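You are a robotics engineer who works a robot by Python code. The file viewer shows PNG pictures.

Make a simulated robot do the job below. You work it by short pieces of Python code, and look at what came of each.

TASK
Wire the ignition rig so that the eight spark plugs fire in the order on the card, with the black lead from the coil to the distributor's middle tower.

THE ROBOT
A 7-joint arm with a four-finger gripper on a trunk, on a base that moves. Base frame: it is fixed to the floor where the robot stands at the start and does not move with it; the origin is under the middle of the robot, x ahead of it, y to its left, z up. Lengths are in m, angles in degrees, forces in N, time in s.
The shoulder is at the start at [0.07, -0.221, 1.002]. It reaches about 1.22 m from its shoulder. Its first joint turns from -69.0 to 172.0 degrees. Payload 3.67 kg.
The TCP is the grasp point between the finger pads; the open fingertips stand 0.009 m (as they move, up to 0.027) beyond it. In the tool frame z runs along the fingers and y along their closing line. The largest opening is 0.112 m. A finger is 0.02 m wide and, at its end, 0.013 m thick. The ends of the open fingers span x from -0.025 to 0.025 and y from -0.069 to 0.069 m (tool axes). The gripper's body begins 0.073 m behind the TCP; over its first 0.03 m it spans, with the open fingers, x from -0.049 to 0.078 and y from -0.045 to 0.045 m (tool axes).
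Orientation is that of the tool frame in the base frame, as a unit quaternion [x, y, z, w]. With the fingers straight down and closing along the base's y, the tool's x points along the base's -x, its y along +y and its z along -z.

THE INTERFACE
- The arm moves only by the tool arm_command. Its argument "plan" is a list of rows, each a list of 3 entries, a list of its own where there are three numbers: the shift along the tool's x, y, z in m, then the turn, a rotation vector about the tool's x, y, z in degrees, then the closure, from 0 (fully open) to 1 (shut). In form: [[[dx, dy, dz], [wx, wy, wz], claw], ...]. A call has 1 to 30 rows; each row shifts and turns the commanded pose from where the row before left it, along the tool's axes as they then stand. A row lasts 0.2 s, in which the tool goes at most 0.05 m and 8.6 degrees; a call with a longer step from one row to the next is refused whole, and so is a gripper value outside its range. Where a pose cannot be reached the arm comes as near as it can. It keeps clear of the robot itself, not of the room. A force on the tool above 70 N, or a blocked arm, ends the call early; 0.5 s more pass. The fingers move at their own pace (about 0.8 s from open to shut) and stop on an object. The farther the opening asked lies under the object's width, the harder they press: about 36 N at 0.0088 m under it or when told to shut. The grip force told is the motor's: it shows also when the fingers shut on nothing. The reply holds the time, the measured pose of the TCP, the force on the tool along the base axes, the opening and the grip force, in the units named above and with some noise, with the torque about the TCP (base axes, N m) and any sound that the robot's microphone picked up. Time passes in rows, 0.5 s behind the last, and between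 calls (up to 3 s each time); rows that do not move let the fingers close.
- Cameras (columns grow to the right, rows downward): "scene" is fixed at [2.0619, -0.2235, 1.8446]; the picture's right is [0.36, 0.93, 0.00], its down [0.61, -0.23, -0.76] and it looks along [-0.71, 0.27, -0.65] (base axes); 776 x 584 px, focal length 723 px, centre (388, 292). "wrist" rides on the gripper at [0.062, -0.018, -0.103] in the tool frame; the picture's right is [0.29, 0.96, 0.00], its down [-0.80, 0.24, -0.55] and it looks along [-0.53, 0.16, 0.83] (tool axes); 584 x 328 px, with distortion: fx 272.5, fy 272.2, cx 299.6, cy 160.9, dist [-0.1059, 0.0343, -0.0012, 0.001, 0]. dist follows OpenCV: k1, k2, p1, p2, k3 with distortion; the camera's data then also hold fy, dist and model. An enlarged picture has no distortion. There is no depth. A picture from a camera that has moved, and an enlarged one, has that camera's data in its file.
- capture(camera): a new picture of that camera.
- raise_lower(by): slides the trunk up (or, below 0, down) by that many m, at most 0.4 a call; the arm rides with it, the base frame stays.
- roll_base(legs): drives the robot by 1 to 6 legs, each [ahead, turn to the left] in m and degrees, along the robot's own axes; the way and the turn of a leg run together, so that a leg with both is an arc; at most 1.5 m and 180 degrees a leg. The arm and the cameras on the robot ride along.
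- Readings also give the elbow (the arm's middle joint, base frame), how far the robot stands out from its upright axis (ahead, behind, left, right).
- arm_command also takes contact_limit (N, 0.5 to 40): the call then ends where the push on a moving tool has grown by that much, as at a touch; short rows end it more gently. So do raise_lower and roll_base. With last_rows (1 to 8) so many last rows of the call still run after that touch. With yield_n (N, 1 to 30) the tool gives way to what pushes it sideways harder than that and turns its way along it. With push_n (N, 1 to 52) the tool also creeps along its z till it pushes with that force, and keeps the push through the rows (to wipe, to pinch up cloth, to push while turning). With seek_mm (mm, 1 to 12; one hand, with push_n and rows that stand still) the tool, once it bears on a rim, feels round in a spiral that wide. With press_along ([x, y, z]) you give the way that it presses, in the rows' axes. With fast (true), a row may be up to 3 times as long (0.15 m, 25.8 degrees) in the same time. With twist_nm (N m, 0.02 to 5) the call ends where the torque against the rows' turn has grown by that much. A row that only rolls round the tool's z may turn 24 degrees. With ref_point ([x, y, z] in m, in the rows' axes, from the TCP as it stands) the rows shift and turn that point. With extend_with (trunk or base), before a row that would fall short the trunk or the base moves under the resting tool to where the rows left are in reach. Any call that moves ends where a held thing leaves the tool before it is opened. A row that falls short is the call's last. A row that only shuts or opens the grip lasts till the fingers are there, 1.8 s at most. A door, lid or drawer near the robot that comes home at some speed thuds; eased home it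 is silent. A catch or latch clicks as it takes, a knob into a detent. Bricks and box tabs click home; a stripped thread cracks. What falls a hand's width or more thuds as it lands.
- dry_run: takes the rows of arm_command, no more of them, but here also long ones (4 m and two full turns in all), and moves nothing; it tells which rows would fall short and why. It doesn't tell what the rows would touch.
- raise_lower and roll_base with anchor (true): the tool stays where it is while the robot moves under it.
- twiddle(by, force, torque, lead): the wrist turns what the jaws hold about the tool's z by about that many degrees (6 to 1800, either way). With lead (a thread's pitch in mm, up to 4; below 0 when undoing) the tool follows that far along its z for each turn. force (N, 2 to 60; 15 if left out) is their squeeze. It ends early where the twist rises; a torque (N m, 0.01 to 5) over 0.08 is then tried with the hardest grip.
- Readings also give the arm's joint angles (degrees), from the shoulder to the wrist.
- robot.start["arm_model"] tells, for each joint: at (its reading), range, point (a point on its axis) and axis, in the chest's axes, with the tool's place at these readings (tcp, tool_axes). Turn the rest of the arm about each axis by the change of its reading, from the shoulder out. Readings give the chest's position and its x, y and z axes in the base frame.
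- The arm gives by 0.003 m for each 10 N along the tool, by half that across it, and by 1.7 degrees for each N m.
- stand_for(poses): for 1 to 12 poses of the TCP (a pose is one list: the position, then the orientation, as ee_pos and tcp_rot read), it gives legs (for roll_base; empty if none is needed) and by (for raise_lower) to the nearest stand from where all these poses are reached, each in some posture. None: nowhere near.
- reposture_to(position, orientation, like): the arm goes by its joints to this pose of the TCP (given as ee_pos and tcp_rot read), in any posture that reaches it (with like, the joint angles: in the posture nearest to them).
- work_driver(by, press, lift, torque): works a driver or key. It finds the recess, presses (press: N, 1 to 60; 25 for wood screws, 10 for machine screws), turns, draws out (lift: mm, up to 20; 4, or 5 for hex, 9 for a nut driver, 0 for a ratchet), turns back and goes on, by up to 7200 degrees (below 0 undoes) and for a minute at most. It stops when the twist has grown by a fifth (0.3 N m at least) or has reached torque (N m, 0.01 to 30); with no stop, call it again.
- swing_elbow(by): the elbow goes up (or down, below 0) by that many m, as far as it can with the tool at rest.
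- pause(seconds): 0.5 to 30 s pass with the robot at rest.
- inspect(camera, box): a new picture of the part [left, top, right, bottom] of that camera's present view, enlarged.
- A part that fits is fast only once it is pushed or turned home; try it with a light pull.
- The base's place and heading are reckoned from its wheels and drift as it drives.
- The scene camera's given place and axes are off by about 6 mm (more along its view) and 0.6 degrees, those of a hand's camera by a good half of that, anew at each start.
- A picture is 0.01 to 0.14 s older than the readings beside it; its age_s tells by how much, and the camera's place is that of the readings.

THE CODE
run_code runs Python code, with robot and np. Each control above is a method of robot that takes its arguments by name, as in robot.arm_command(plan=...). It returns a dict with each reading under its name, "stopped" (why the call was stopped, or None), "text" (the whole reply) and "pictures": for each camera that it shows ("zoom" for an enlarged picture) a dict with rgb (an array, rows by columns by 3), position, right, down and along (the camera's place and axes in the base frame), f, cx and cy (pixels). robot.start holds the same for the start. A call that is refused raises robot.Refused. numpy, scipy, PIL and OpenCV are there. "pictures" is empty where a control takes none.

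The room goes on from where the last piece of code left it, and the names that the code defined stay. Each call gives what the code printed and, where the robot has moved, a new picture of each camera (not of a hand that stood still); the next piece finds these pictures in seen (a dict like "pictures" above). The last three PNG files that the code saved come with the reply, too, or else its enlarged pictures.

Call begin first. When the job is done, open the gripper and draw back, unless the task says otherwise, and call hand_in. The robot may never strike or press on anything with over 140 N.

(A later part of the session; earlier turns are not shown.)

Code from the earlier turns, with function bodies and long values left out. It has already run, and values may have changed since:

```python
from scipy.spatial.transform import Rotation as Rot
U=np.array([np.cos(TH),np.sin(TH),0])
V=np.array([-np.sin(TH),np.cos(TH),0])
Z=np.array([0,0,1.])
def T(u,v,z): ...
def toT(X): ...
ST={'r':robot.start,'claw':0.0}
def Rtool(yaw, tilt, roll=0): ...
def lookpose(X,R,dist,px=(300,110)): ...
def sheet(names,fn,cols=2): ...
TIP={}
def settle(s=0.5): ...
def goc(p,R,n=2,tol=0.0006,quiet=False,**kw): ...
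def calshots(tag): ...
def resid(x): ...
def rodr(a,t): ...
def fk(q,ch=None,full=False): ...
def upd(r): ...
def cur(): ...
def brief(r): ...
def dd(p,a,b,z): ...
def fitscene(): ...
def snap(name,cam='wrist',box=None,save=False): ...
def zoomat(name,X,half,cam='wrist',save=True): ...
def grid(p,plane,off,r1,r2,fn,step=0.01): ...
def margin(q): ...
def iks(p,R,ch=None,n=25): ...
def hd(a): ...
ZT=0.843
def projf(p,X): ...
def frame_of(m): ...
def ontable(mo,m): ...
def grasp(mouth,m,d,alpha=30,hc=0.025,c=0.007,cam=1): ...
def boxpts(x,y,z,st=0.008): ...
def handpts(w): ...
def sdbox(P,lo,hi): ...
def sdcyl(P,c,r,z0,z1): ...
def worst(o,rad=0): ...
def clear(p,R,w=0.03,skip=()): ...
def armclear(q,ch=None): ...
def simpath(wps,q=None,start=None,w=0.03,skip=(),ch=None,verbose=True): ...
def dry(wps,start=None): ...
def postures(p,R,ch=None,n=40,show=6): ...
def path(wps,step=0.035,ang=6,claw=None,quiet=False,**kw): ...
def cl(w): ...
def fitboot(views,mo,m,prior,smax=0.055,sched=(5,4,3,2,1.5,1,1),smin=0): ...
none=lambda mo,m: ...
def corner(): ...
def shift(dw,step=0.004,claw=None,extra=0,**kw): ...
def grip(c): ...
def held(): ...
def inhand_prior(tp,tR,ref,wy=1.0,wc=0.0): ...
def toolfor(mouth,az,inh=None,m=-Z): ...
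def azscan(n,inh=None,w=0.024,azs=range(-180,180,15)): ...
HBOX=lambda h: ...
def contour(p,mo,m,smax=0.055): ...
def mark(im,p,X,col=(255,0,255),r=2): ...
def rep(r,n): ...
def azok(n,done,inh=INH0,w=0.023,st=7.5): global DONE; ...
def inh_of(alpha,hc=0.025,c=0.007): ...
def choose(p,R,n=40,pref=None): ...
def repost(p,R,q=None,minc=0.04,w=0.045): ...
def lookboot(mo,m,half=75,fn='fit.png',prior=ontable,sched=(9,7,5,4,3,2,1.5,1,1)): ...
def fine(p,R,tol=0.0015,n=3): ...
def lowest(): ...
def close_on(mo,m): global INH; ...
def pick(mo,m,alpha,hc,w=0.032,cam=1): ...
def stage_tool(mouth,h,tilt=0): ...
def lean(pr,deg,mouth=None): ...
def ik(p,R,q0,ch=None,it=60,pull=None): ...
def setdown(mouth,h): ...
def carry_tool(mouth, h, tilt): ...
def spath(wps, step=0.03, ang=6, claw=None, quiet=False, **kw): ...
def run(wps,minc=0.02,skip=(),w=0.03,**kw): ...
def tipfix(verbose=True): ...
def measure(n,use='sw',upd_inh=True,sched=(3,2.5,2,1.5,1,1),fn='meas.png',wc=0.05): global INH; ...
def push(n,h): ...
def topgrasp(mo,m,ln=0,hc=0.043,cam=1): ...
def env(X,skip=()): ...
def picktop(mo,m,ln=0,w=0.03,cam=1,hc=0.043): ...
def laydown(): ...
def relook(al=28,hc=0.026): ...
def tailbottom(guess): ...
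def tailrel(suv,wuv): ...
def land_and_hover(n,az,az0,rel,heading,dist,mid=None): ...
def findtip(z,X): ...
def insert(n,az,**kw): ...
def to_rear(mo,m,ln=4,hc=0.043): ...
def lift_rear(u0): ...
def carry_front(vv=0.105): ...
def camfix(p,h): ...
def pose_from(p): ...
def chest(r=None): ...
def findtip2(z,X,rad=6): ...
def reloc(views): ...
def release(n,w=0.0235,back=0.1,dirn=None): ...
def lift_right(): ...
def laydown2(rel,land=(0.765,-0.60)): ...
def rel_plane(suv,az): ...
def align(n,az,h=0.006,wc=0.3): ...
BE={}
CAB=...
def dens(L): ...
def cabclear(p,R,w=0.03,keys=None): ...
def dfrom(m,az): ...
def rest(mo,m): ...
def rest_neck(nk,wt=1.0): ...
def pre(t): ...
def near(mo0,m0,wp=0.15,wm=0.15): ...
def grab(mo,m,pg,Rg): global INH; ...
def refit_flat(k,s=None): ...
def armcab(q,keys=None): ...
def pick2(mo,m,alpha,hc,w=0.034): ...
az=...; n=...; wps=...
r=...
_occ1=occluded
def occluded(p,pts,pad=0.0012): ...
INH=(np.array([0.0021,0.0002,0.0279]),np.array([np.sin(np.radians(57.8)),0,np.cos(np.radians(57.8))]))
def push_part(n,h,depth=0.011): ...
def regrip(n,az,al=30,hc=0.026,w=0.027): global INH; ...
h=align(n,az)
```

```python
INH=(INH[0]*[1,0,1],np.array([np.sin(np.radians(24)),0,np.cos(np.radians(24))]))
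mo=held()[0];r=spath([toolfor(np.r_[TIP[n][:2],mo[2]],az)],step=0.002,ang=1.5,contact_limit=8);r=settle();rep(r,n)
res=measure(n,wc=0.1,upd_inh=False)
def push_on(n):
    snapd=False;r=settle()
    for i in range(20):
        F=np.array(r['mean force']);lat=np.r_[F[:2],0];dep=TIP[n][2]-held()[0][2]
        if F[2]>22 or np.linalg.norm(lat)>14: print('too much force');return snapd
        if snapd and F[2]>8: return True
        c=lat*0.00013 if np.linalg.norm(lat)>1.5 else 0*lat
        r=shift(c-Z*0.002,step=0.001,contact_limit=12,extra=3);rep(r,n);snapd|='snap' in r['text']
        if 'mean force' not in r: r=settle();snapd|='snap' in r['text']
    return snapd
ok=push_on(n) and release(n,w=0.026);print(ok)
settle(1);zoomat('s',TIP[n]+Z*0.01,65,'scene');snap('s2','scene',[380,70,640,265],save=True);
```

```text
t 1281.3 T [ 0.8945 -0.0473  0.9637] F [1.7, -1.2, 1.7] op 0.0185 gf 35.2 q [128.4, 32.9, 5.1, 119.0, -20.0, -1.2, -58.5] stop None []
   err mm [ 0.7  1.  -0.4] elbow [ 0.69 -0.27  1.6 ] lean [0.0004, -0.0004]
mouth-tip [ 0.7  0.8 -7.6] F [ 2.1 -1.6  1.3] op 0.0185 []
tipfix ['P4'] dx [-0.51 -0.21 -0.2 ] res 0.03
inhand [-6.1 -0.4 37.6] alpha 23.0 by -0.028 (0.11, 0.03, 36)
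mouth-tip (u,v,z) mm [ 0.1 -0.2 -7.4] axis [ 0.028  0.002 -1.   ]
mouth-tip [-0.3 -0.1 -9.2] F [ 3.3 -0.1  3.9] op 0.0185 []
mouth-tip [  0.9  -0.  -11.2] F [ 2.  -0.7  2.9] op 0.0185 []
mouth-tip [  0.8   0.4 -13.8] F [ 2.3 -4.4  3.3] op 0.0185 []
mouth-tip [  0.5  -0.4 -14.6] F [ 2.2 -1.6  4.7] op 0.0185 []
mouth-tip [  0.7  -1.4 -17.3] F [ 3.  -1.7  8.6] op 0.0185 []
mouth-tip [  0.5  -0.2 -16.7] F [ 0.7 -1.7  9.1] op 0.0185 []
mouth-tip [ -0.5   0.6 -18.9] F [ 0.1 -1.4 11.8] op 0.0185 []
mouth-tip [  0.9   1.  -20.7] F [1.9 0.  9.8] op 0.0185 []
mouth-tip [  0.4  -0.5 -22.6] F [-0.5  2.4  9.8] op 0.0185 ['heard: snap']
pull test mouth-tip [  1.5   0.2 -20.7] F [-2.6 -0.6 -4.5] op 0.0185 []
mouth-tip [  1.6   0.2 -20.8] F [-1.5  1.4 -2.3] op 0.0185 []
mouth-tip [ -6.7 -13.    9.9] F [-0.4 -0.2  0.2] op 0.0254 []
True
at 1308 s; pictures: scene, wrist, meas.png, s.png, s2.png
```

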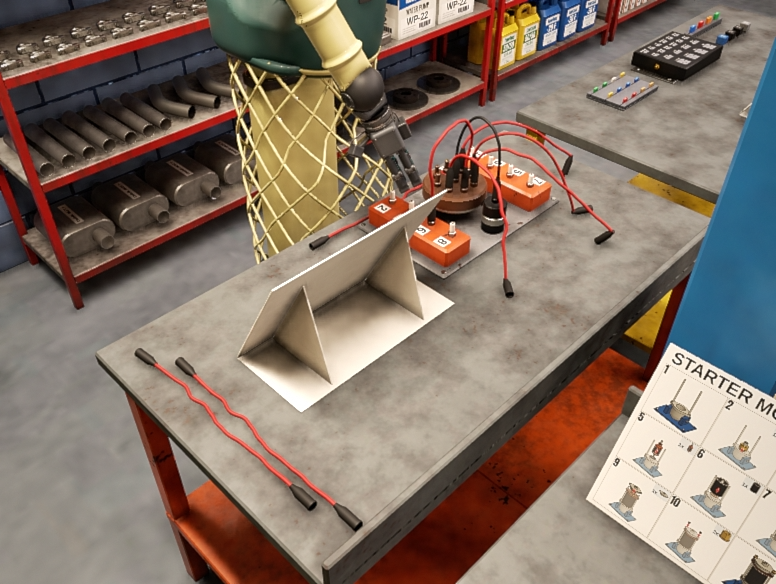

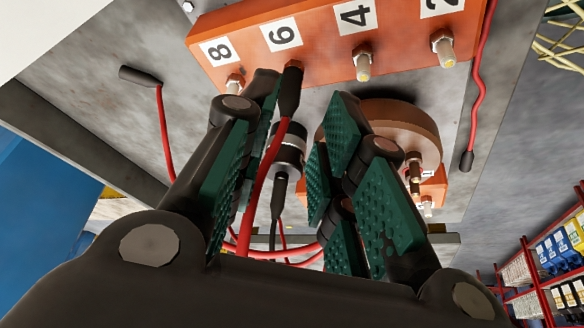

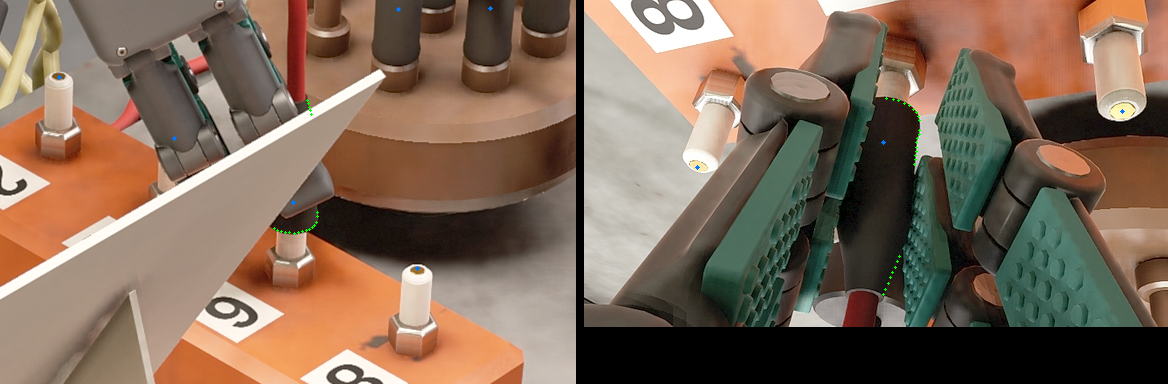

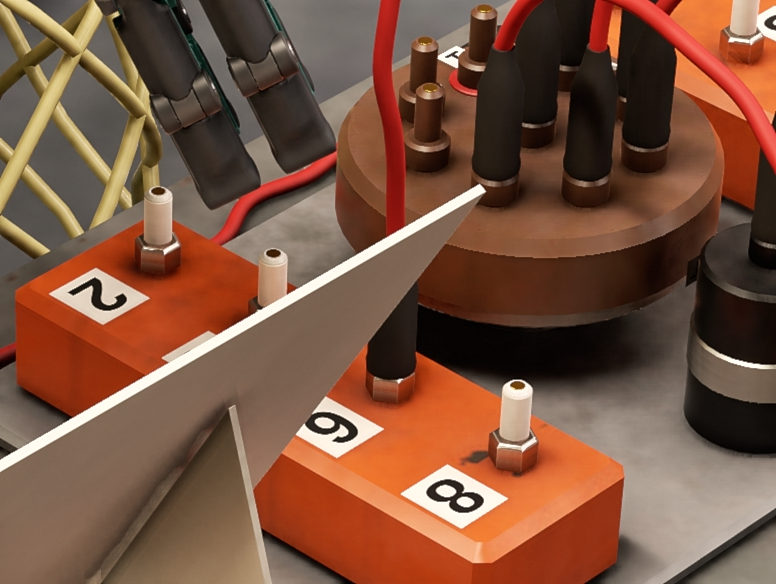

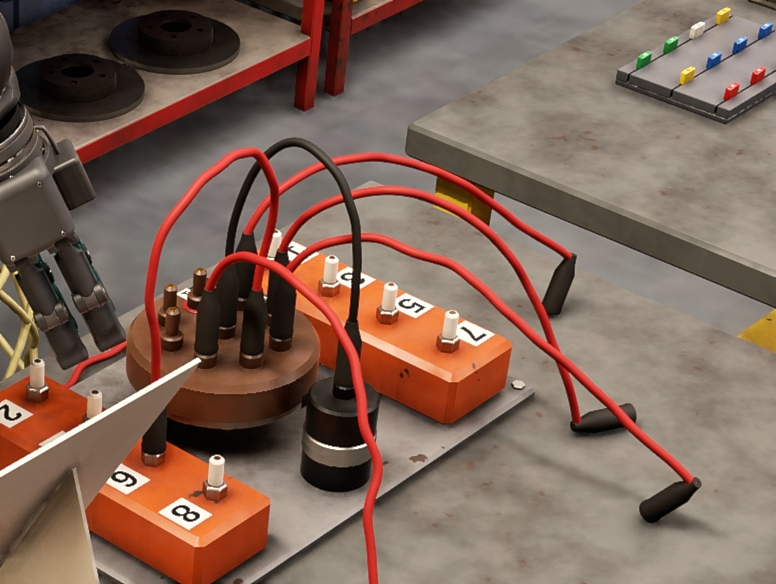

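```python
CAB['T5']=[(0.894,0.097,0.996),(0.897,0.105,1.07),(0.9,0.085,1.13),(0.9,0.045,1.145),(0.903,-0.01,1.11),(0.905,-0.035,1.05),(0.906,-0.03,0.971)]
run([(cur()[0]-cur()[1][:,2]*0.08+Z*0.08,cur()[1]),(T(0.80,0.0,1.27),Rtool(45,10)),(T(0.93,0.38,1.27),Rtool(60,0)),(T(0.97,0.42,1.12),Rtool(70,-10))],claw=cl(0.06),w=0.06);settle(1)
mo,m=BE['T2'];w=zoomat('w',mo-m*0.027,70,save=False);s=zoomat('s',mo-m*0.027,65,'scene',save=False)
a,b,q,ims=fitboot([s,w],mo,m,rest,sched=(7,5,4,3,2,1.5,1,1));sheet(ims,'fit.png');print(toT(a),toT(b),q);BE['T2']=(a,b);mo,m=a,b
for az in (135,150,165,180,195):
    for al,hc in ((15,0.028),(20,0.029)):
        p,R=grasp(mo,m,dfrom(m,az),al,hc,c=0.009);L=iks(p,R,None,10)
        print(az,al,clear(p,R,0.032),cabclear(p,R,0.032,['T2','T3']),'ik',max(L,key=margin).round() if L else None)
for al in (20,35):
  for az in (45,150,160,170,180):
    p,R=toolfor(TIP['P8']-Z*0.023,az,inh_of(al,0.028));print(al,az,clear(p,R,0.026,('P8',)),cabclear(p,R,0.026,['T6','T5']))
```

```text
sim True [132. -23.  24.  81. -12. -55. -28.] (0.0732, 'card')
every row is in reach
t 1317.4 T [0.9711 0.4209 1.1202] F [-1.1, -0.2, -1.1] op 0.06 gf 0.2 q [125.7, -13.5, 36.2, 81.2, -32.1, -60.0, -14.7] stop None []
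   err mm [0.6 1.2 0.2] elbow [0.74 0.15 1.62] lean [0.0004, 0.0]
[0.9456 0.4574 0.842 ] [-0.0977 -0.1809 -0.9786] (0.34, -0.12, 114)
135 15 ((0.0102, 'table'), (0.0993, 'table')) {'T2': -0.002, 'T3': 0.095} ik [ 76.   2.  81.  67.  95.  82. 112.]
135 20 ((0.0071, 'table'), (0.0911, 'bankL')) {'T2': -0.002, 'T3': 0.086} ik [ 80.   2.  74.  66. 108.  76. 108.]
150 15 ((0.0079, 'table'), (0.0954, 'table')) {'T2': -0.001, 'T3': 0.119} ik [70.  0. 91. 62. 87. 92. 96.]
150 20 ((0.0048, 'table'), (0.0897, 'table')) {'T2': 0.002, 'T3': 0.111} ik [ 76.  -0.  79.  60. -76. -85. -88.]
165 15 ((0.006, 'table'), (0.0921, 'table')) {'T2': 0.003, 'T3': 0.13} ik [  86.   -7.   61.   58.  -62.  -78. -104.]
165 20 ((0.003, 'table'), (0.0856, 'table')) {'T2': 0.006, 'T3': 0.125} ik [  80.   -5.   70.   54.  -67.  -85. -105.]
180 15 ((0.0046, 'table'), (0.0896, 'table')) {'T2': 0.005, 'T3': 0.138} ik [75. -6. 81. 54. 95. 94. 64.]
180 20 ((0.0017, 'table'), (0.0798, 'table')) {'T2': 0.005, 'T3': 0.136} ik [ 79.  -9.  70.  49. 111.  91.  60.]
195 15 ((0.0038, 'table'), (0.0875, 'table')) {'T2': 0.004, 'T3': 0.147} ik [73. -8. 83. 51. 92. 98. 49.]
195 20 ((0.0009, 'table'), (0.0756, 'table')) {'T2': 0.004, 'T3': 0.146} ik [  83.  -14.   57.   44.  -58.  -90. -138.]
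20 45 ((0.0059, 'P6'), (0.0308, 'card')) {'T6': 0.06, 'T5': -0.001}
20 150 ((0.0204, 'bankR'), (0.0166, 'card')) {'T6': 0.029, 'T5': 0.05}
20 160 ((0.0204, 'bankR'), (0.031, 'card')) {'T6': 0.022, 'T5': 0.054}
20 170 ((0.0207, 'bankR'), (0.0477, 'card')) {'T6': 0.017, 'T5': 0.057}
20 180 ((0.022, 'bankR'), (0.0663, 'card')) {'T6': 0.008, 'T5': 0.059}
35 45 ((0.0047, 'P6'), (0.0254, 'card')) {'T6': 0.083, 'T5': -0.002}
35 150 ((0.0089, 'bankR'), (-0.0032, 'card')) {'T6': 0.034, 'T5': 0.051}
35 160 ((0.0089, 'bankR'), (0.0209, 'card')) {'T6': 0.027, 'T5': 0.055}
35 170 ((0.0089, 'bankR'), (0.0449, 'card')) {'T6': 0.015, 'T5': 0.057}
35 180 ((0.0091, 'bankR'), (0.0663, 'card')) {'T6': 0.003, 'T5': 0.059}
at 1318 s; pictures: scene, wrist, fit.png
```

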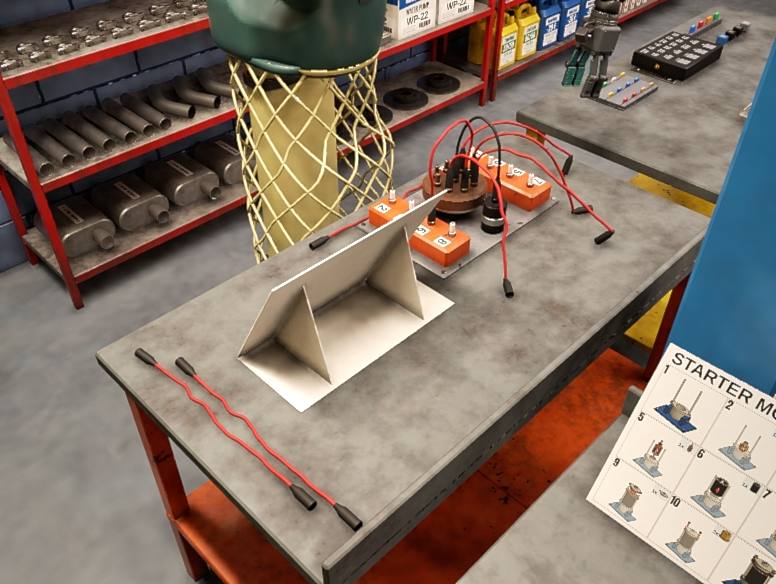

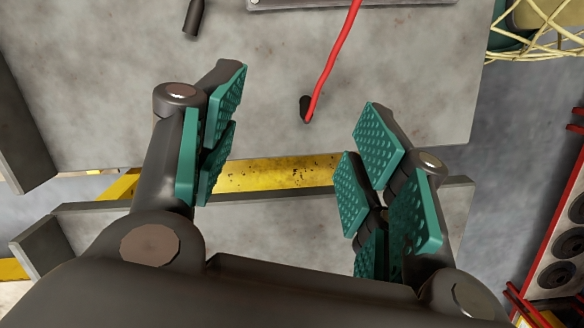

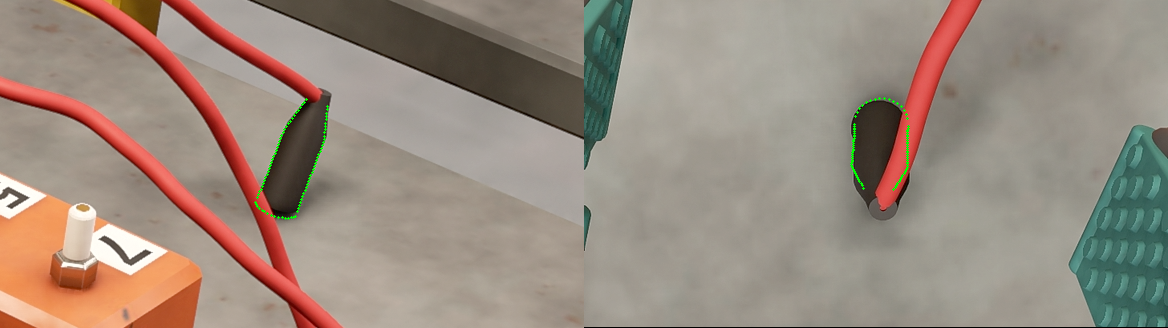

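```python
print({k:np.round([toT(x) for x in v],3).tolist() for k,v in CAB.items()})
print(BE)
s=snap('s','scene',[150,100,650,480],save=True)
w=snap('w','wrist',None,save=True)
```

```text
{'T4': [[0.87, -0.247, 0.996], [0.909, -0.248, 1.03], [0.962, -0.25, 1.035], [1.017, -0.253, 1.02], [1.121, -0.258, 0.951], [1.207, -0.262, 0.889]], 'T5': [[0.855, -0.279, 0.996], [0.861, -0.273, 1.07], [0.855, -0.293, 1.13], [0.839, -0.329, 1.145], [0.819, -0.381, 1.11], [0.81, -0.404, 1.05], [0.813, -0.4, 0.971]], 'C': [[0.823, -0.245, 0.996], [0.831, -0.249, 1.07], [0.854, -0.259, 1.11], [0.886, -0.274, 1.118], [0.924, -0.292, 1.08], [0.934, -0.297, 0.996]], 'T3': [[0.857, -0.214, 0.996], [0.908, -0.201, 1.05], [0.981, -0.185, 1.05], [1.054, -0.169, 0.98], [1.104, -0.156, 0.85]], 'T6': [[0.821, -0.292, 0.996], [0.853, -0.323, 1.05], [0.907, -0.373, 1.05], [0.968, -0.432, 0.97], [1.009, -0.47, 0.852]], 'T2': [[0.824, -0.199, 0.996], [0.859, -0.163, 1.045], [0.911, -0.109, 1.04], [0.982, -0.037, 0.98], [1.06, 0.042, 0.893]]}
{'T2': (array([0.6736, 0.806 , 0.842 ]), array([-0.0146, -0.2051, -0.9786])), 'T3': (array([0.8492, 0.7757, 0.85  ]), array([0.0442, 0.9983, 0.0382])), 'T4': (array([0.9671, 0.7157, 0.8481]), array([-0.5198, -0.3308, -0.7876])), 'C': (array([0.8877, 0.596 , 0.8467]), array([-0.181 , -0.1713, -0.9685])), 'T5': (array([1.1079, 0.5244, 0.852 ]), array([ 0.9699, -0.2435,  0.    ])), 'T6': (array([1.0696, 0.4294, 0.8526]), array([ 0.9472, -0.3206,  0.0041]))}
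at 1318 s; pictures: s.png, w.png
```

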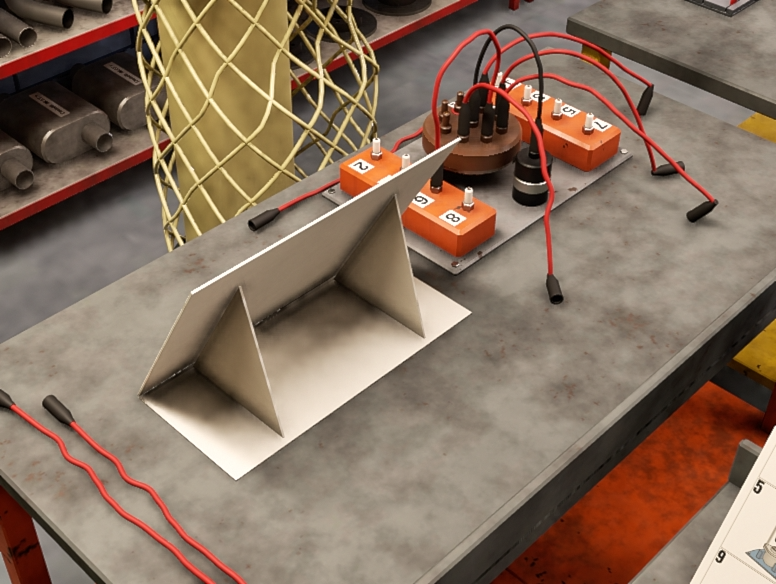

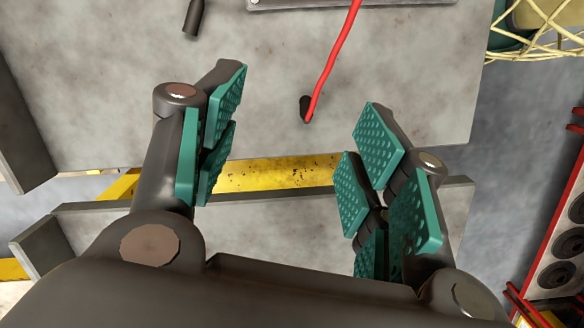

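```python
print({k:toT(v).round(4).tolist() for k,v in TIP.items()})
```

```text
{'C': [0.8508, 0.1147, 0.9631], 'T1': [0.8074, 0.1326, 0.9632], 'T2': [0.8328, 0.1582, 0.9631], 'T3': [0.8688, 0.1579, 0.9632], 'T4': [0.8942, 0.1326, 0.963], 'T5': [0.894, 0.0967, 0.9631], 'T6': [0.8684, 0.0715, 0.9625], 'T7': [0.8324, 0.0716, 0.9626], 'T8': [0.8073, 0.0968, 0.9631], 'coil': [0.9735, 0.1142, 0.9628], 'P1': [0.7828, 0.2597, 0.938], 'P7': [0.969, 0.2589, 0.9379], 'P8': [0.9682, -0.0307, 0.9396], 'P2': [0.7827, -0.0303, 0.9392], 'P3': [0.8454, 0.2597, 0.9375], 'P4': [0.8441, -0.0301, 0.939], 'P5': [0.9073, 0.2597, 0.9368], 'P6': [0.9059, -0.0303, 0.939]}
at 1318 s; pictures: none, as the robot has not moved
```

```python
mo=T(0.9497,0.4541,0.8486);nk=T(0.9492,0.475,0.8926);m=(mo-nk)/np.linalg.norm(mo-nk)
settle(0.5)
s=zoomat('s',mo-m*0.027,65,'scene',save=False);w=zoomat('w',mo-m*0.027,60,save=False)
a,b,q,ims=fitboot([s,w],mo,m,near(mo,m,0.1,0.1),sched=(4,3,2,1.5,1,1))
print(toT(a),toT(b),q,toT(a-b*0.0547))
sheet(ims,'fit.png',2);sheet([s['rgb'],w['rgb']],'raw.png',2)
```

```text
[0.9466 0.4569 0.8458] [-0.0629 -0.2351 -0.9699] (0.18, -0.06, 114) [0.95   0.4698 0.8989]
at 1319 s; pictures: scene, wrist, fit.png, raw.png
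```

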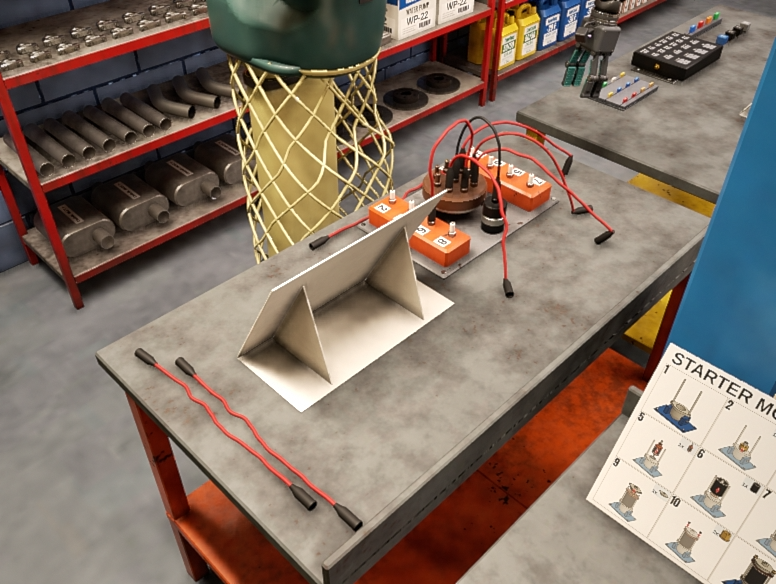

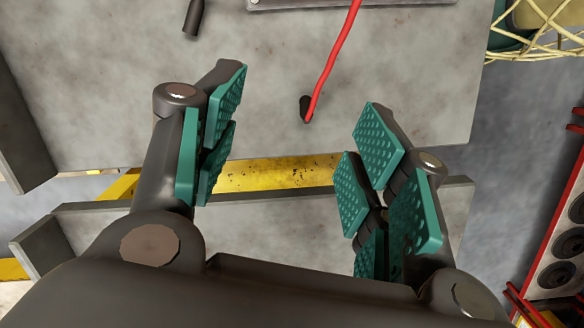

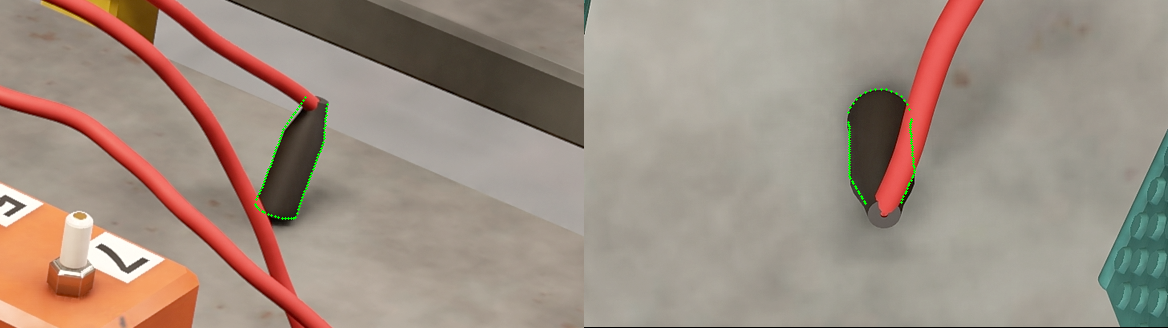

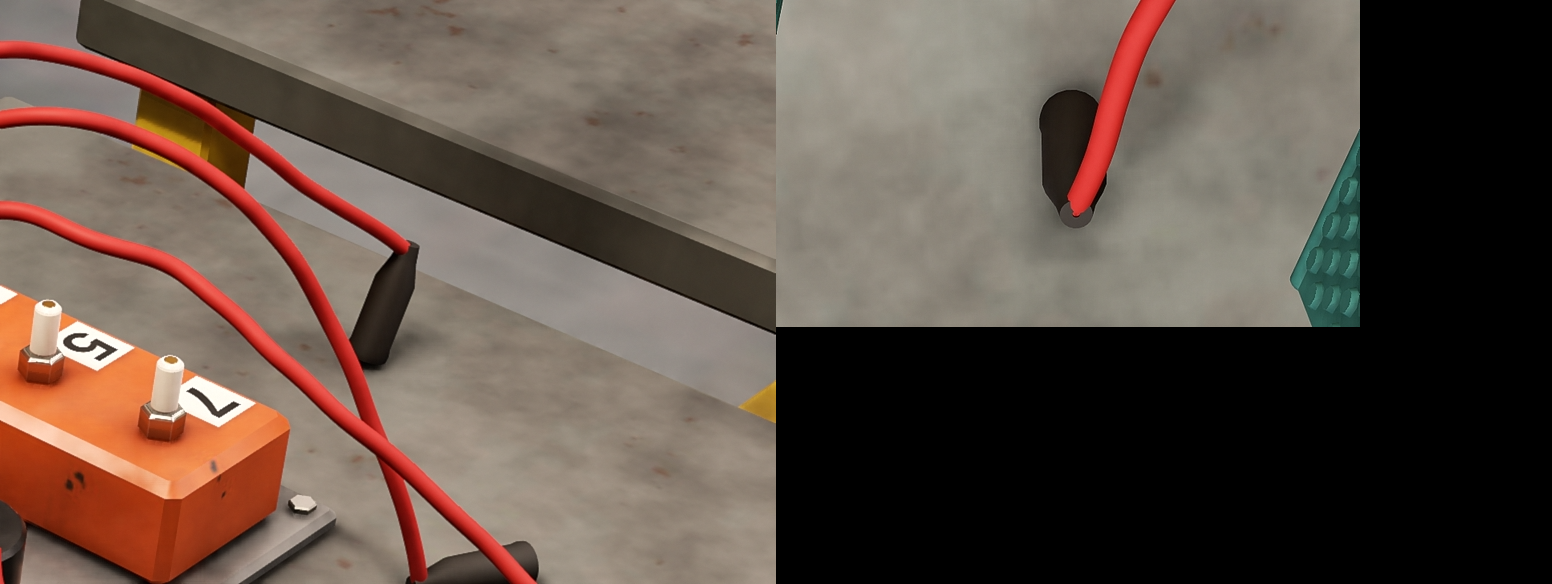

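```python
mo,m=a,b;BE['T2']=(mo,m)
CAB['T2'][-1]=tuple(toT(mo-m*0.0547)) if isinstance(CAB['T2'],list) else toT(mo-m*0.0547)
for az in (170,185,200,215):
  for al in (15,22):
    pg,Rg=grasp(mo,m,dfrom(m,az),al,0.028,c=0.009)
    pre=pg-Rg[:,2]*0.06
    ok,q,out=simpath([(pg-Rg[:,2]*0.06+Z*0.12,Rg),(pre,Rg),(pg,Rg)],w=0.034,verbose=False)
    print(az,al,ok,q.round(),out[-1],cabclear(pg,Rg,0.034,['T2','T3']),cabclear(pg,Rg,0.019,['T2']))
print(ST['r']['joint angles'],toT(ST['r']['elbow']))
```

```text
170 15 True [  91.  -12.   49.   56.  -52.  -76. -111.] [(0.0093, 'table'), (0.0951, 'table'), (0.2043, 'table')] {'T2': 0.0, 'T3': 0.137} {'T2': -0.002}
170 22 True [  88.  -12.   51.   50.  -48.  -82. -115.] [(0.0038, 'table'), (0.0844, 'table'), (0.1919, 'table')] {'T2': 0.004, 'T3': 0.133} {'T2': 0.001}
185 15 True [  89.  -14.   50.   53.  -54.  -81. -125.] [(0.0073, 'table'), (0.0915, 'table'), (0.1996, 'table')] {'T2': 0.004, 'T3': 0.143} {'T2': -0.0}
185 22 True [  86.  -16.   51.   45.  -51.  -88. -129.] [(0.0019, 'table'), (0.0767, 'table'), (0.1856, 'table')] {'T2': 0.007, 'T3': 0.141} {'T2': 0.003}
200 15 True [  88.  -16.   50.   50.  -57.  -84. -139.] [(0.006, 'table'), (0.089, 'table'), (0.1953, 'table')] {'T2': 0.007, 'T3': 0.15} {'T2': 0.002}
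200 22 True [  84.  -19.   50.   40.  -54.  -93. -143.] [(0.0007, 'table'), (0.0734, 'table'), (0.1798, 'table')] {'T2': 0.01, 'T3': 0.149} {'T2': 0.004}
215 15 True [  87.  -18.   50.   48.  -60.  -87. -152.] [(0.0054, 'table'), (0.0884, 'table'), (0.1923, 'table')] {'T2': 0.01, 'T3': 0.159} {'T2': 0.004}
215 22 True [  77.  -18.   69.   38.  -79. -103. -154.] [(0.0001, 'table'), (0.0737, 'table'), (0.1561, 'T2')] {'T2': 0.012, 'T3': 0.158} {'T2': 0.006}
[125.7, -13.5, 36.2, 81.2, -32.1, -59.9, -14.7] [0.7344 0.1528 1.6219]
at 1319 s; pictures: none, as the robot has not moved
```

```python
AZ=195;pg,Rg=grasp(mo,m,dfrom(m,AZ),15,0.028,c=0.009)
wps=[(pg-Rg[:,2]*0.06+Z*0.12+U*0.02,Rg),(pg-Rg[:,2]*0.05,Rg)]
p0,R0=cur()
for t in np.linspace(0,1,6):
    Rm=R0@Rot.from_rotvec(Rot.from_matrix(R0.T@Rg).as_rotvec()*t).as_matrix();print(cabclear(p0+(wps[0][0]-p0)*t,Rm,0.06,['T2','T3','T4']))
r=run(wps,w=0.04,claw=cl(0.036),step=0.02,ang=5)
settle(1)
w2=zoomat('w2',mo-m*0.027,90,save=False)
a,b,q,ims=fitboot([s,w,w2],mo,m,near(mo,m,0.1,0.1),sched=(4,3,2,1.5,1,1))
print(toT(a),toT(b),q,toT(a-mo)*1000)
sheet(ims,'fit.png',2)
```

```text
{'T2': 0.124, 'T3': 0.148, 'T4': 0.208}
{'T2': 0.118, 'T3': 0.162, 'T4': 0.226}
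{'T2': 0.116, 'T3': 0.164, 'T4': 0.234}
{'T2': 0.119, 'T3': 0.159, 'T4': 0.229}
{'T2': 0.119, 'T3': 0.161, 'T4': 0.234}
{'T2': 0.124, 'T3': 0.173, 'T4': 0.246}
sim True [  91.  -17.   51.   48.  -54.  -87. -135.] (0.051, 'table')
every row is in reach
t 1328.3 T [0.9846 0.4844 0.9279] F [1.1, -0.4, -0.3] op 0.0356 gf 0.1 q [90.5, -17.2, 50.4, 47.5, -53.7, -86.4, -135.7] stop None []
   err mm [ 0.6 -1.4 -1.3] elbow [0.8  0.2  1.34] lean [0.0002, 0.0002]
[0.9469 0.4558 0.8453] [-0.0479 -0.2762 -0.9599] (0.18, -0.1, 204) [ 0.3208 -1.1534 -0.5394]
at 1329 s; pictures: scene, wrist, fit.png
```

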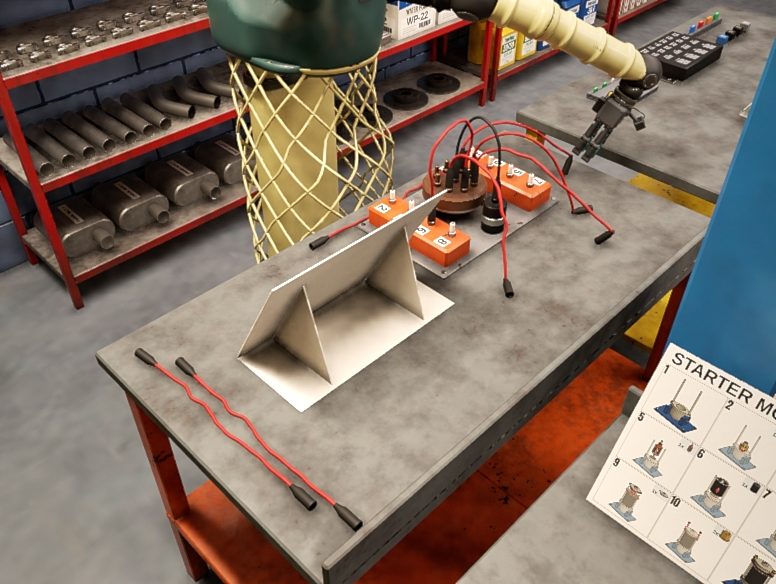

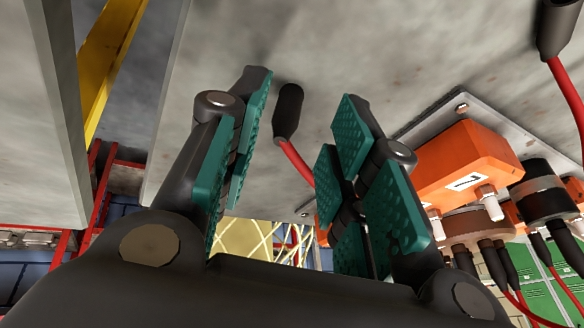

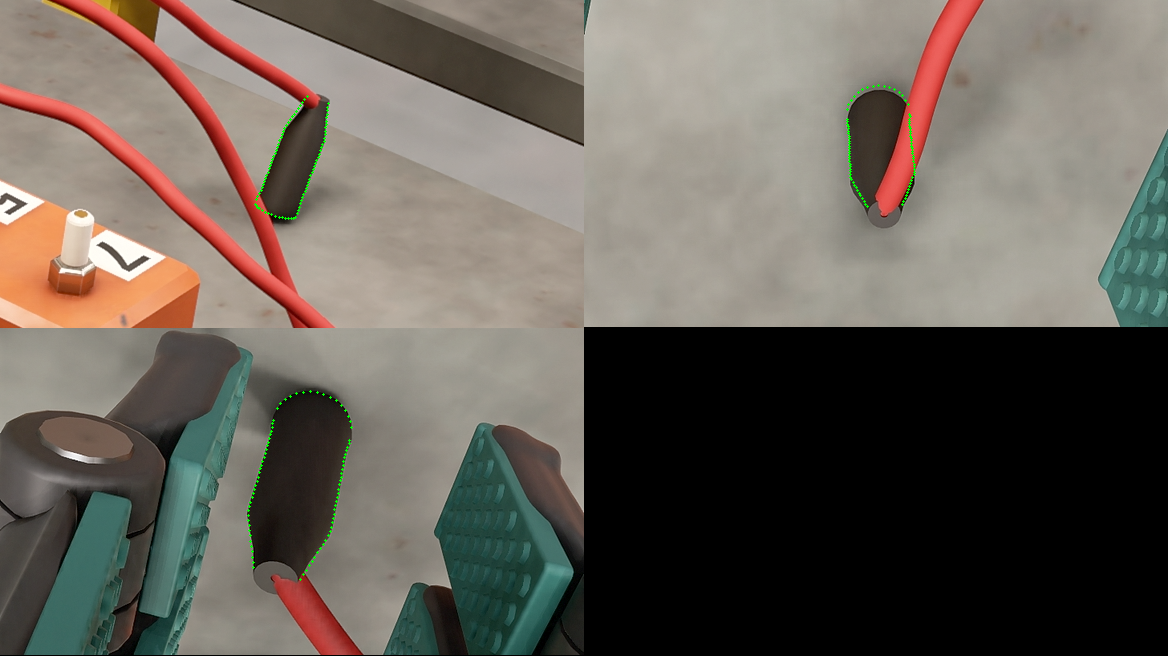

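```python
mo,m=a,b;pg,Rg=grasp(mo,m,dfrom(m,AZ),15,0.028,c=0.009)
print(clear(pg,Rg,0.034))
spath([(pg-Rg[:,2]*0.045,Rg)],step=0.004,ang=2,quiet=True);settle(0.5)
ok=grab(mo,m,pg,Rg);print(ok,INH)
```

```text
((0.0046, 'table'), (0.0866, 'table'))
t 1335.1 T [0.9684 0.4733 0.8841] F [0.1, -0.2, 0.0] op 0.0356 gf 0.0 q [87.4, -17.1, 49.0, 48.5, -56.6, -84.6, -133.5] stop None []
   err mm [-0.9  1.   1. ] elbow [0.8  0.19 1.31] lean [0.0002, 0.0001]
off [-0.8167  1.0896  0.99  ]
grip 0.0196 36.6 [0.08, 0.06, 0.35]
before [-0.0089  0.0012  0.0456] [0.2602 0.0049 0.9656]
True (array([-0.0089,  0.    ,  0.0456]), array([0.2602, 0.    , 0.9656]))
at 1338 s; pictures: scene, wrist, grab.png
```

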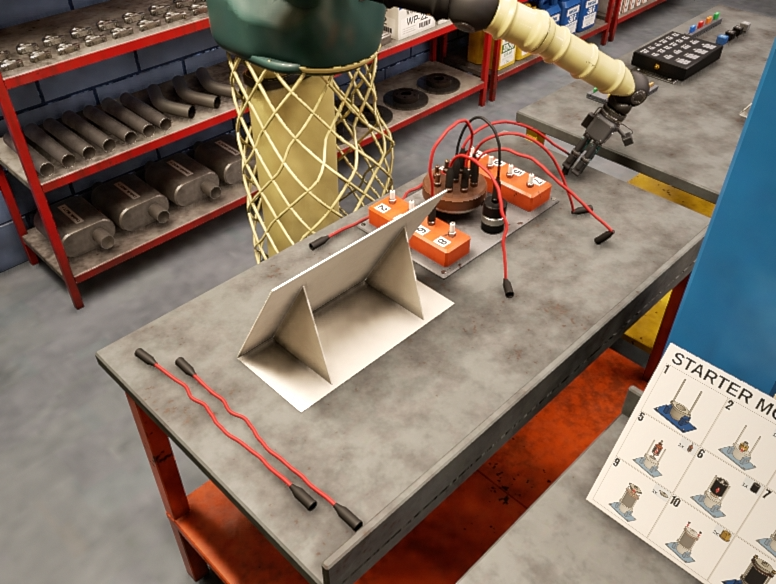

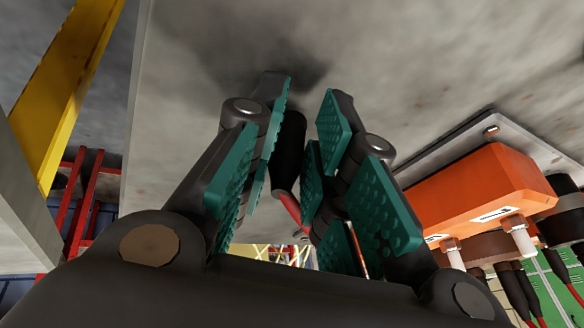

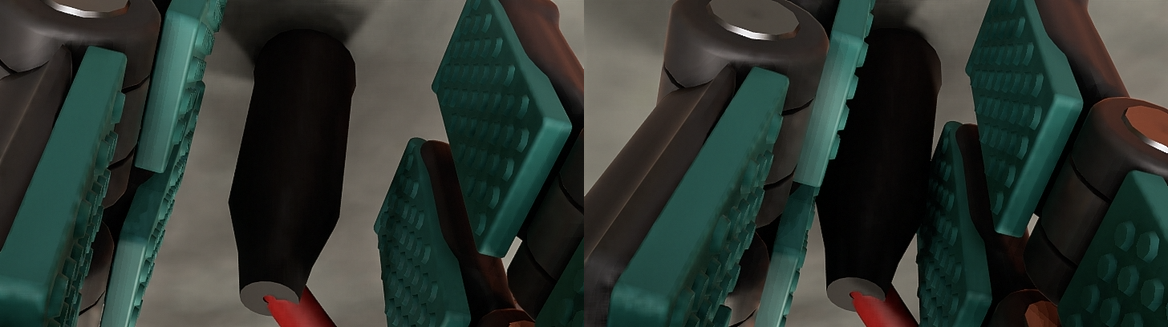

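```python
p,R=cur()
W1=[(p+Z*0.04-V*0.005,R),toolfor(T(0.945,0.43,1.0),190),toolfor(T(0.945,0.36,1.13),185),toolfor(T(0.955,0.22,1.2),180)]
W2=[toolfor(T(0.965,0.08,1.19),175),toolfor(T(0.975,-0.02,1.12),170),toolfor(TIP['P8']+Z*0.07,168),toolfor(TIP['P8']+Z*0.02,168)]
ok,q,out=simpath(W1+W2,w=0.02)
for (pp,RR) in W1+W2+[toolfor(TIP['P8']-Z*0.023,168)]: print(toT(pp).round(3),cabclear(pp,RR,0.02,['T3','T4','T5','T6','C']))
print(armcab(q))
```

```text
-> [0.9684 0.468  0.9227] ok [  91.  -16.   50.   53.  -56.  -85. -133.] [(0.046, 'table'), (0.1264, 'table'), (0.2336, 'table')]
 -> [0.9652 0.4336 1.0417] ok [ 103.   -1.   58.   75.  -54.  -72. -127.] [(0.0773, 'table'), (0.1612, 'table'), (0.2585, 'T3')]
 -> [0.9654 0.3618 1.1717] ok [ 113.    9.   60.   83.  -50.  -77. -124.] [(0.1615, 'bankL'), (0.2375, 'P7'), (0.3283, 'T3')]
 -> [0.9755 0.22   1.2417] ok [ 119.   22.   59.   91.  -49.  -81. -125.] [(0.226, 'coil'), (0.3035, 'coil'), (0.3749, 'card')]
 -> [0.9854 0.0782 1.2317] ok [ 121.   34.   54.   94.  -52.  -82. -128.] [(0.2045, 'coil'), (0.2498, 'card'), (0.3338, 'card')]
 -> [ 0.9952 -0.0236  1.1617] ok [ 119.   42.   49.   94.  -57.  -79. -131.] [(0.0917, 'card'), (0.1299, 'card'), (0.2361, 'card')]
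 -> [ 0.9883 -0.035   1.0513] ok [ 112.   42.   47.   94.  -61.  -70. -130.] [(0.062, 'card'), (0.0533, 'card'), (0.1311, 'card')]
 -> [ 0.9883 -0.035   1.0013] ok [ 108.   41.   46.   93.  -62.  -67. -130.] [(0.0435, 'P8'), (0.0505, 'card'), (0.091, 'card')]
[0.968 0.468 0.923] {'T3': 0.153, 'T4': 0.25, 'T5': 0.348, 'T6': 0.376, 'C': 0.328}
[0.965 0.434 1.042] {'T3': 0.141, 'T4': 0.222, 'T5': 0.295, 'T6': 0.339, 'C': 0.275}
[0.965 0.362 1.172] {'T3': 0.139, 'T4': 0.198, 'T5': 0.247, 'T6': 0.297, 'C': 0.222}
[0.975 0.22  1.242] {'T3': 0.163, 'T4': 0.179, 'T5': 0.152, 'T6': 0.225, 'C': 0.136}
[0.985 0.078 1.232] {'T3': 0.191, 'T4': 0.182, 'T5': 0.088, 'T6': 0.154, 'C': 0.104}
[ 0.995 -0.024  1.162] {'T3': 0.215, 'T4': 0.187, 'T5': 0.069, 'T6': 0.095, 'C': 0.12}
[ 0.988 -0.035  1.051] {'T3': 0.19, 'T4': 0.154, 'T5': 0.048, 'T6': 0.035, 'C': 0.113}
[ 0.988 -0.035  1.001] {'T3': 0.187, 'T4': 0.153, 'T5': 0.048, 'T6': 0.028, 'C': 0.106}
[ 0.988 -0.035  0.958] {'T3': 0.19, 'T4': 0.149, 'T5': 0.054, 'T6': 0.018, 'C': 0.105}
{'T4': 0.246, 'T5': 0.136, 'C': 0.182, 'T3': 0.277, 'T6': 0.153, 'T2': 0.319}
at 1338 s; pictures: none, as the robot has not moved
```

```python
r=spath(W1[:2],step=0.012,ang=3,contact_limit=5)
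if r:
    r=upd(robot.swing_elbow(by=0.1));print(toT(r['elbow']),r['joint angles'])
    r=run(W1[2:],step=0.012,ang=3,contact_limit=5,w=0.02)
settle(1);s=snap('s2','scene',[380,20,680,245],save=True);w=snap('w','wrist',[200,60,400,260],save=True)
```

```text
t 1345.1 T [0.9656 0.4318 1.0423] F [0.5, 0.2, -0.2] op 0.0196 gf 35.7 q [102.8, -0.6, 57.6, 75.0, -53.5, -71.9, -126.9] stop None []
   err mm [ 1.1 -1.4  0.5] elbow [0.83 0.05 1.46] lean [0.0002, 0.0002]
[0.7738 0.154  1.5562] [116.2, -13.9, 32.9, 75.1, -20.9, -59.6, -144.5]
sim True [ 136.    6.   29.   91.  -20.  -66. -146.] (0.1609, 'bankL')
every row is in reach
t 1360.5 T [0.9742 0.2208 1.2412] F [0.4, 0.6, 0.5] op 0.0196 gf 36.3 q [134.7, 7.6, 32.0, 91.3, -23.2, -66.9, -143.4] stop None []
   err mm [-1.5  0.3 -0.5] elbow [ 0.7  -0.04  1.7 ] lean [0.0004, -0.0002]
at 1362 s; pictures: scene, wrist, s2.png, w.png
```

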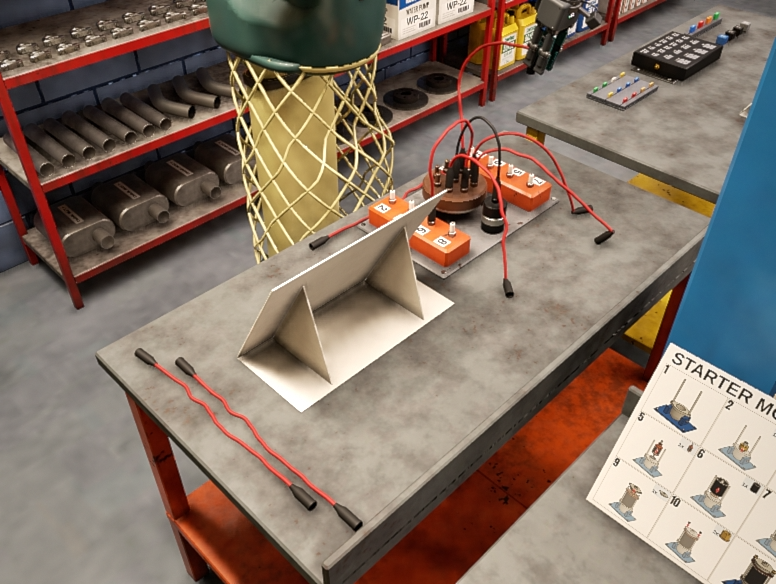

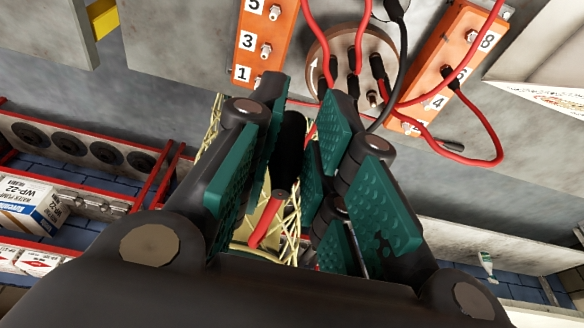

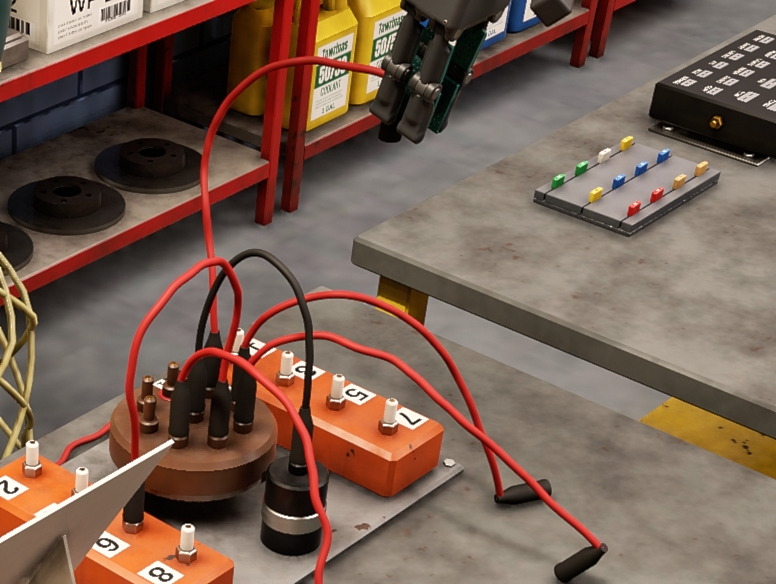

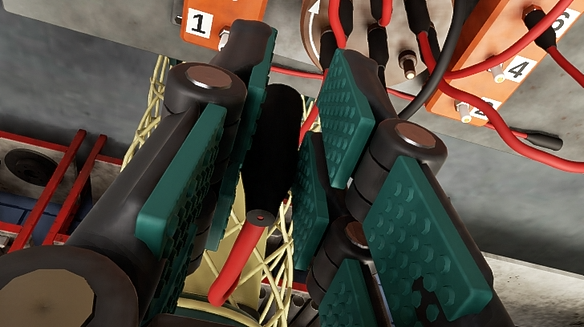

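```python
W2=[toolfor(T(0.975,0.08,1.19),175),toolfor(T(0.985,-0.02,1.11),170),toolfor(TIP['P8']+Z*0.06,168)]
r=run(W2,step=0.012,ang=3,contact_limit=5,w=0.02)
settle(1);s=snap('s2','scene',[380,50,680,275],save=True);w=snap('w','wrist',[150,20,450,320],save=True)
```

```text
sim True [ 124.   23.   17.   94.  -32.  -53. -148.] (0.0527, 'card')
every row is in reach
t 1379.3 T [ 0.9878 -0.0369  1.0434] F [0.3, -0.2, -0.4] op 0.0196 gf 35.7 q [124.4, 23.4, 17.1, 94.0, -32.5, -53.2, -147.8] stop None []
   err mm [ 0.4 -1.9  2.1] elbow [ 0.74 -0.18  1.6 ] lean [0.0004, -0.0003]
at 1380 s; pictures: scene, wrist, s2.png, w.png
```

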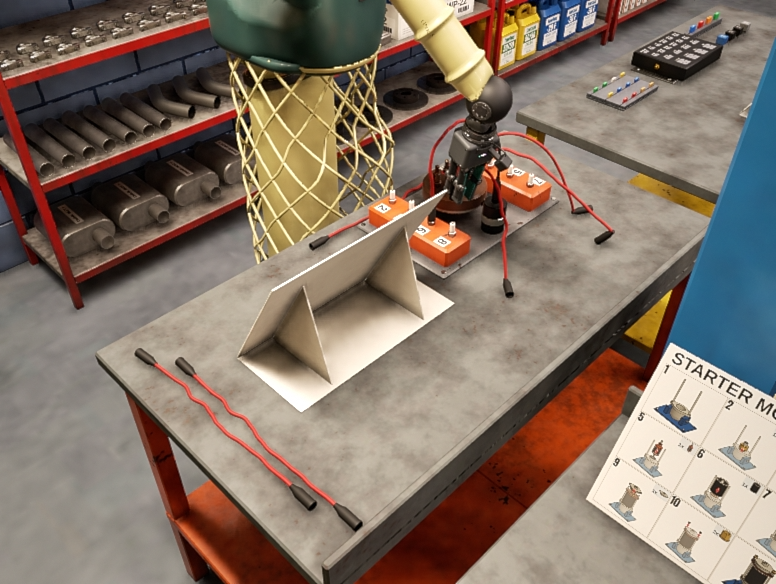

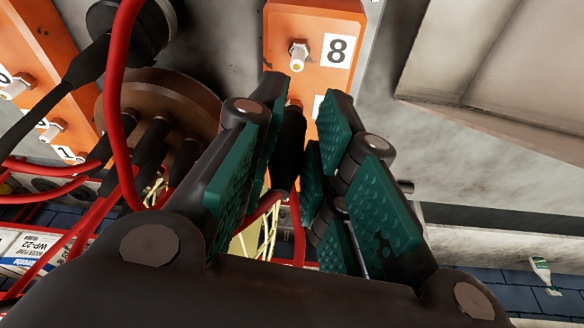

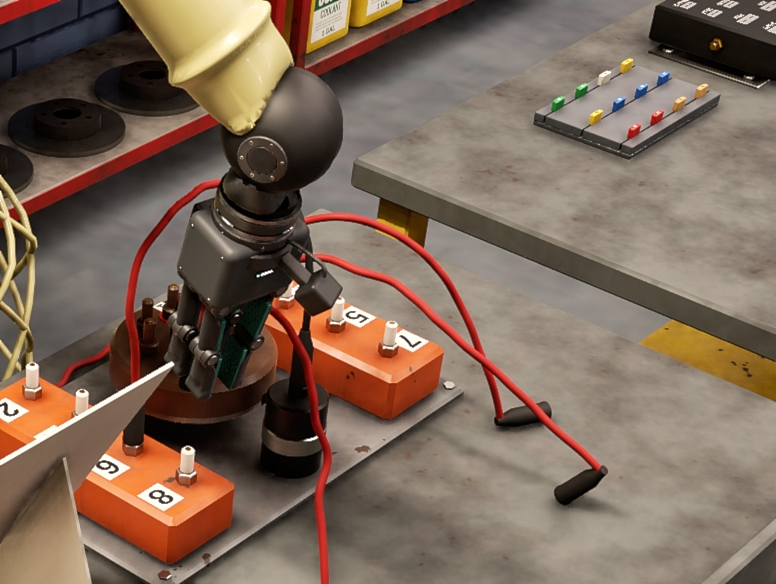

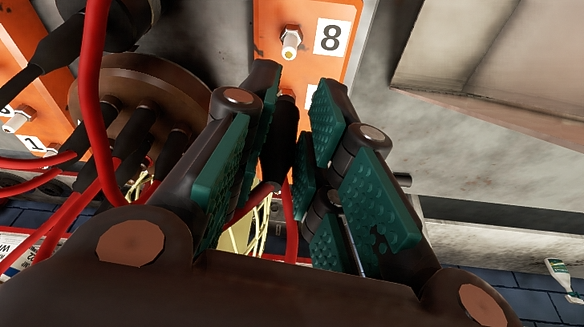

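```python
r=spath([toolfor(TIP['P8']+Z*0.02,168)],step=0.006,ang=3,contact_limit=5);settle(1)
a,b=measure('P8')
```

```text
t 1383.3 T [ 0.9901 -0.0339  1.0003] F [0.4, -0.1, 0.8] op 0.0196 gf 35.1 q [120.4, 23.1, 17.3, 92.4, -32.3, -50.6, -148.2] stop None []
   err mm [ 1.2  1.7 -1. ] elbow [ 0.75 -0.18  1.57] lean [0.0004, -0.0004]
tipfix ['P8'] dx [-1.58  0.03  1.1 ] res 0.10
inhand [-8.6  0.2 42.6] alpha 12.2 by -0.010 (0.08, -0.01, 34)
mouth-tip (u,v,z) mm [ 1.1  1.1 23.1] axis [-0.051  0.029 -0.998]
at 1385 s; pictures: scene, wrist, meas.png
```

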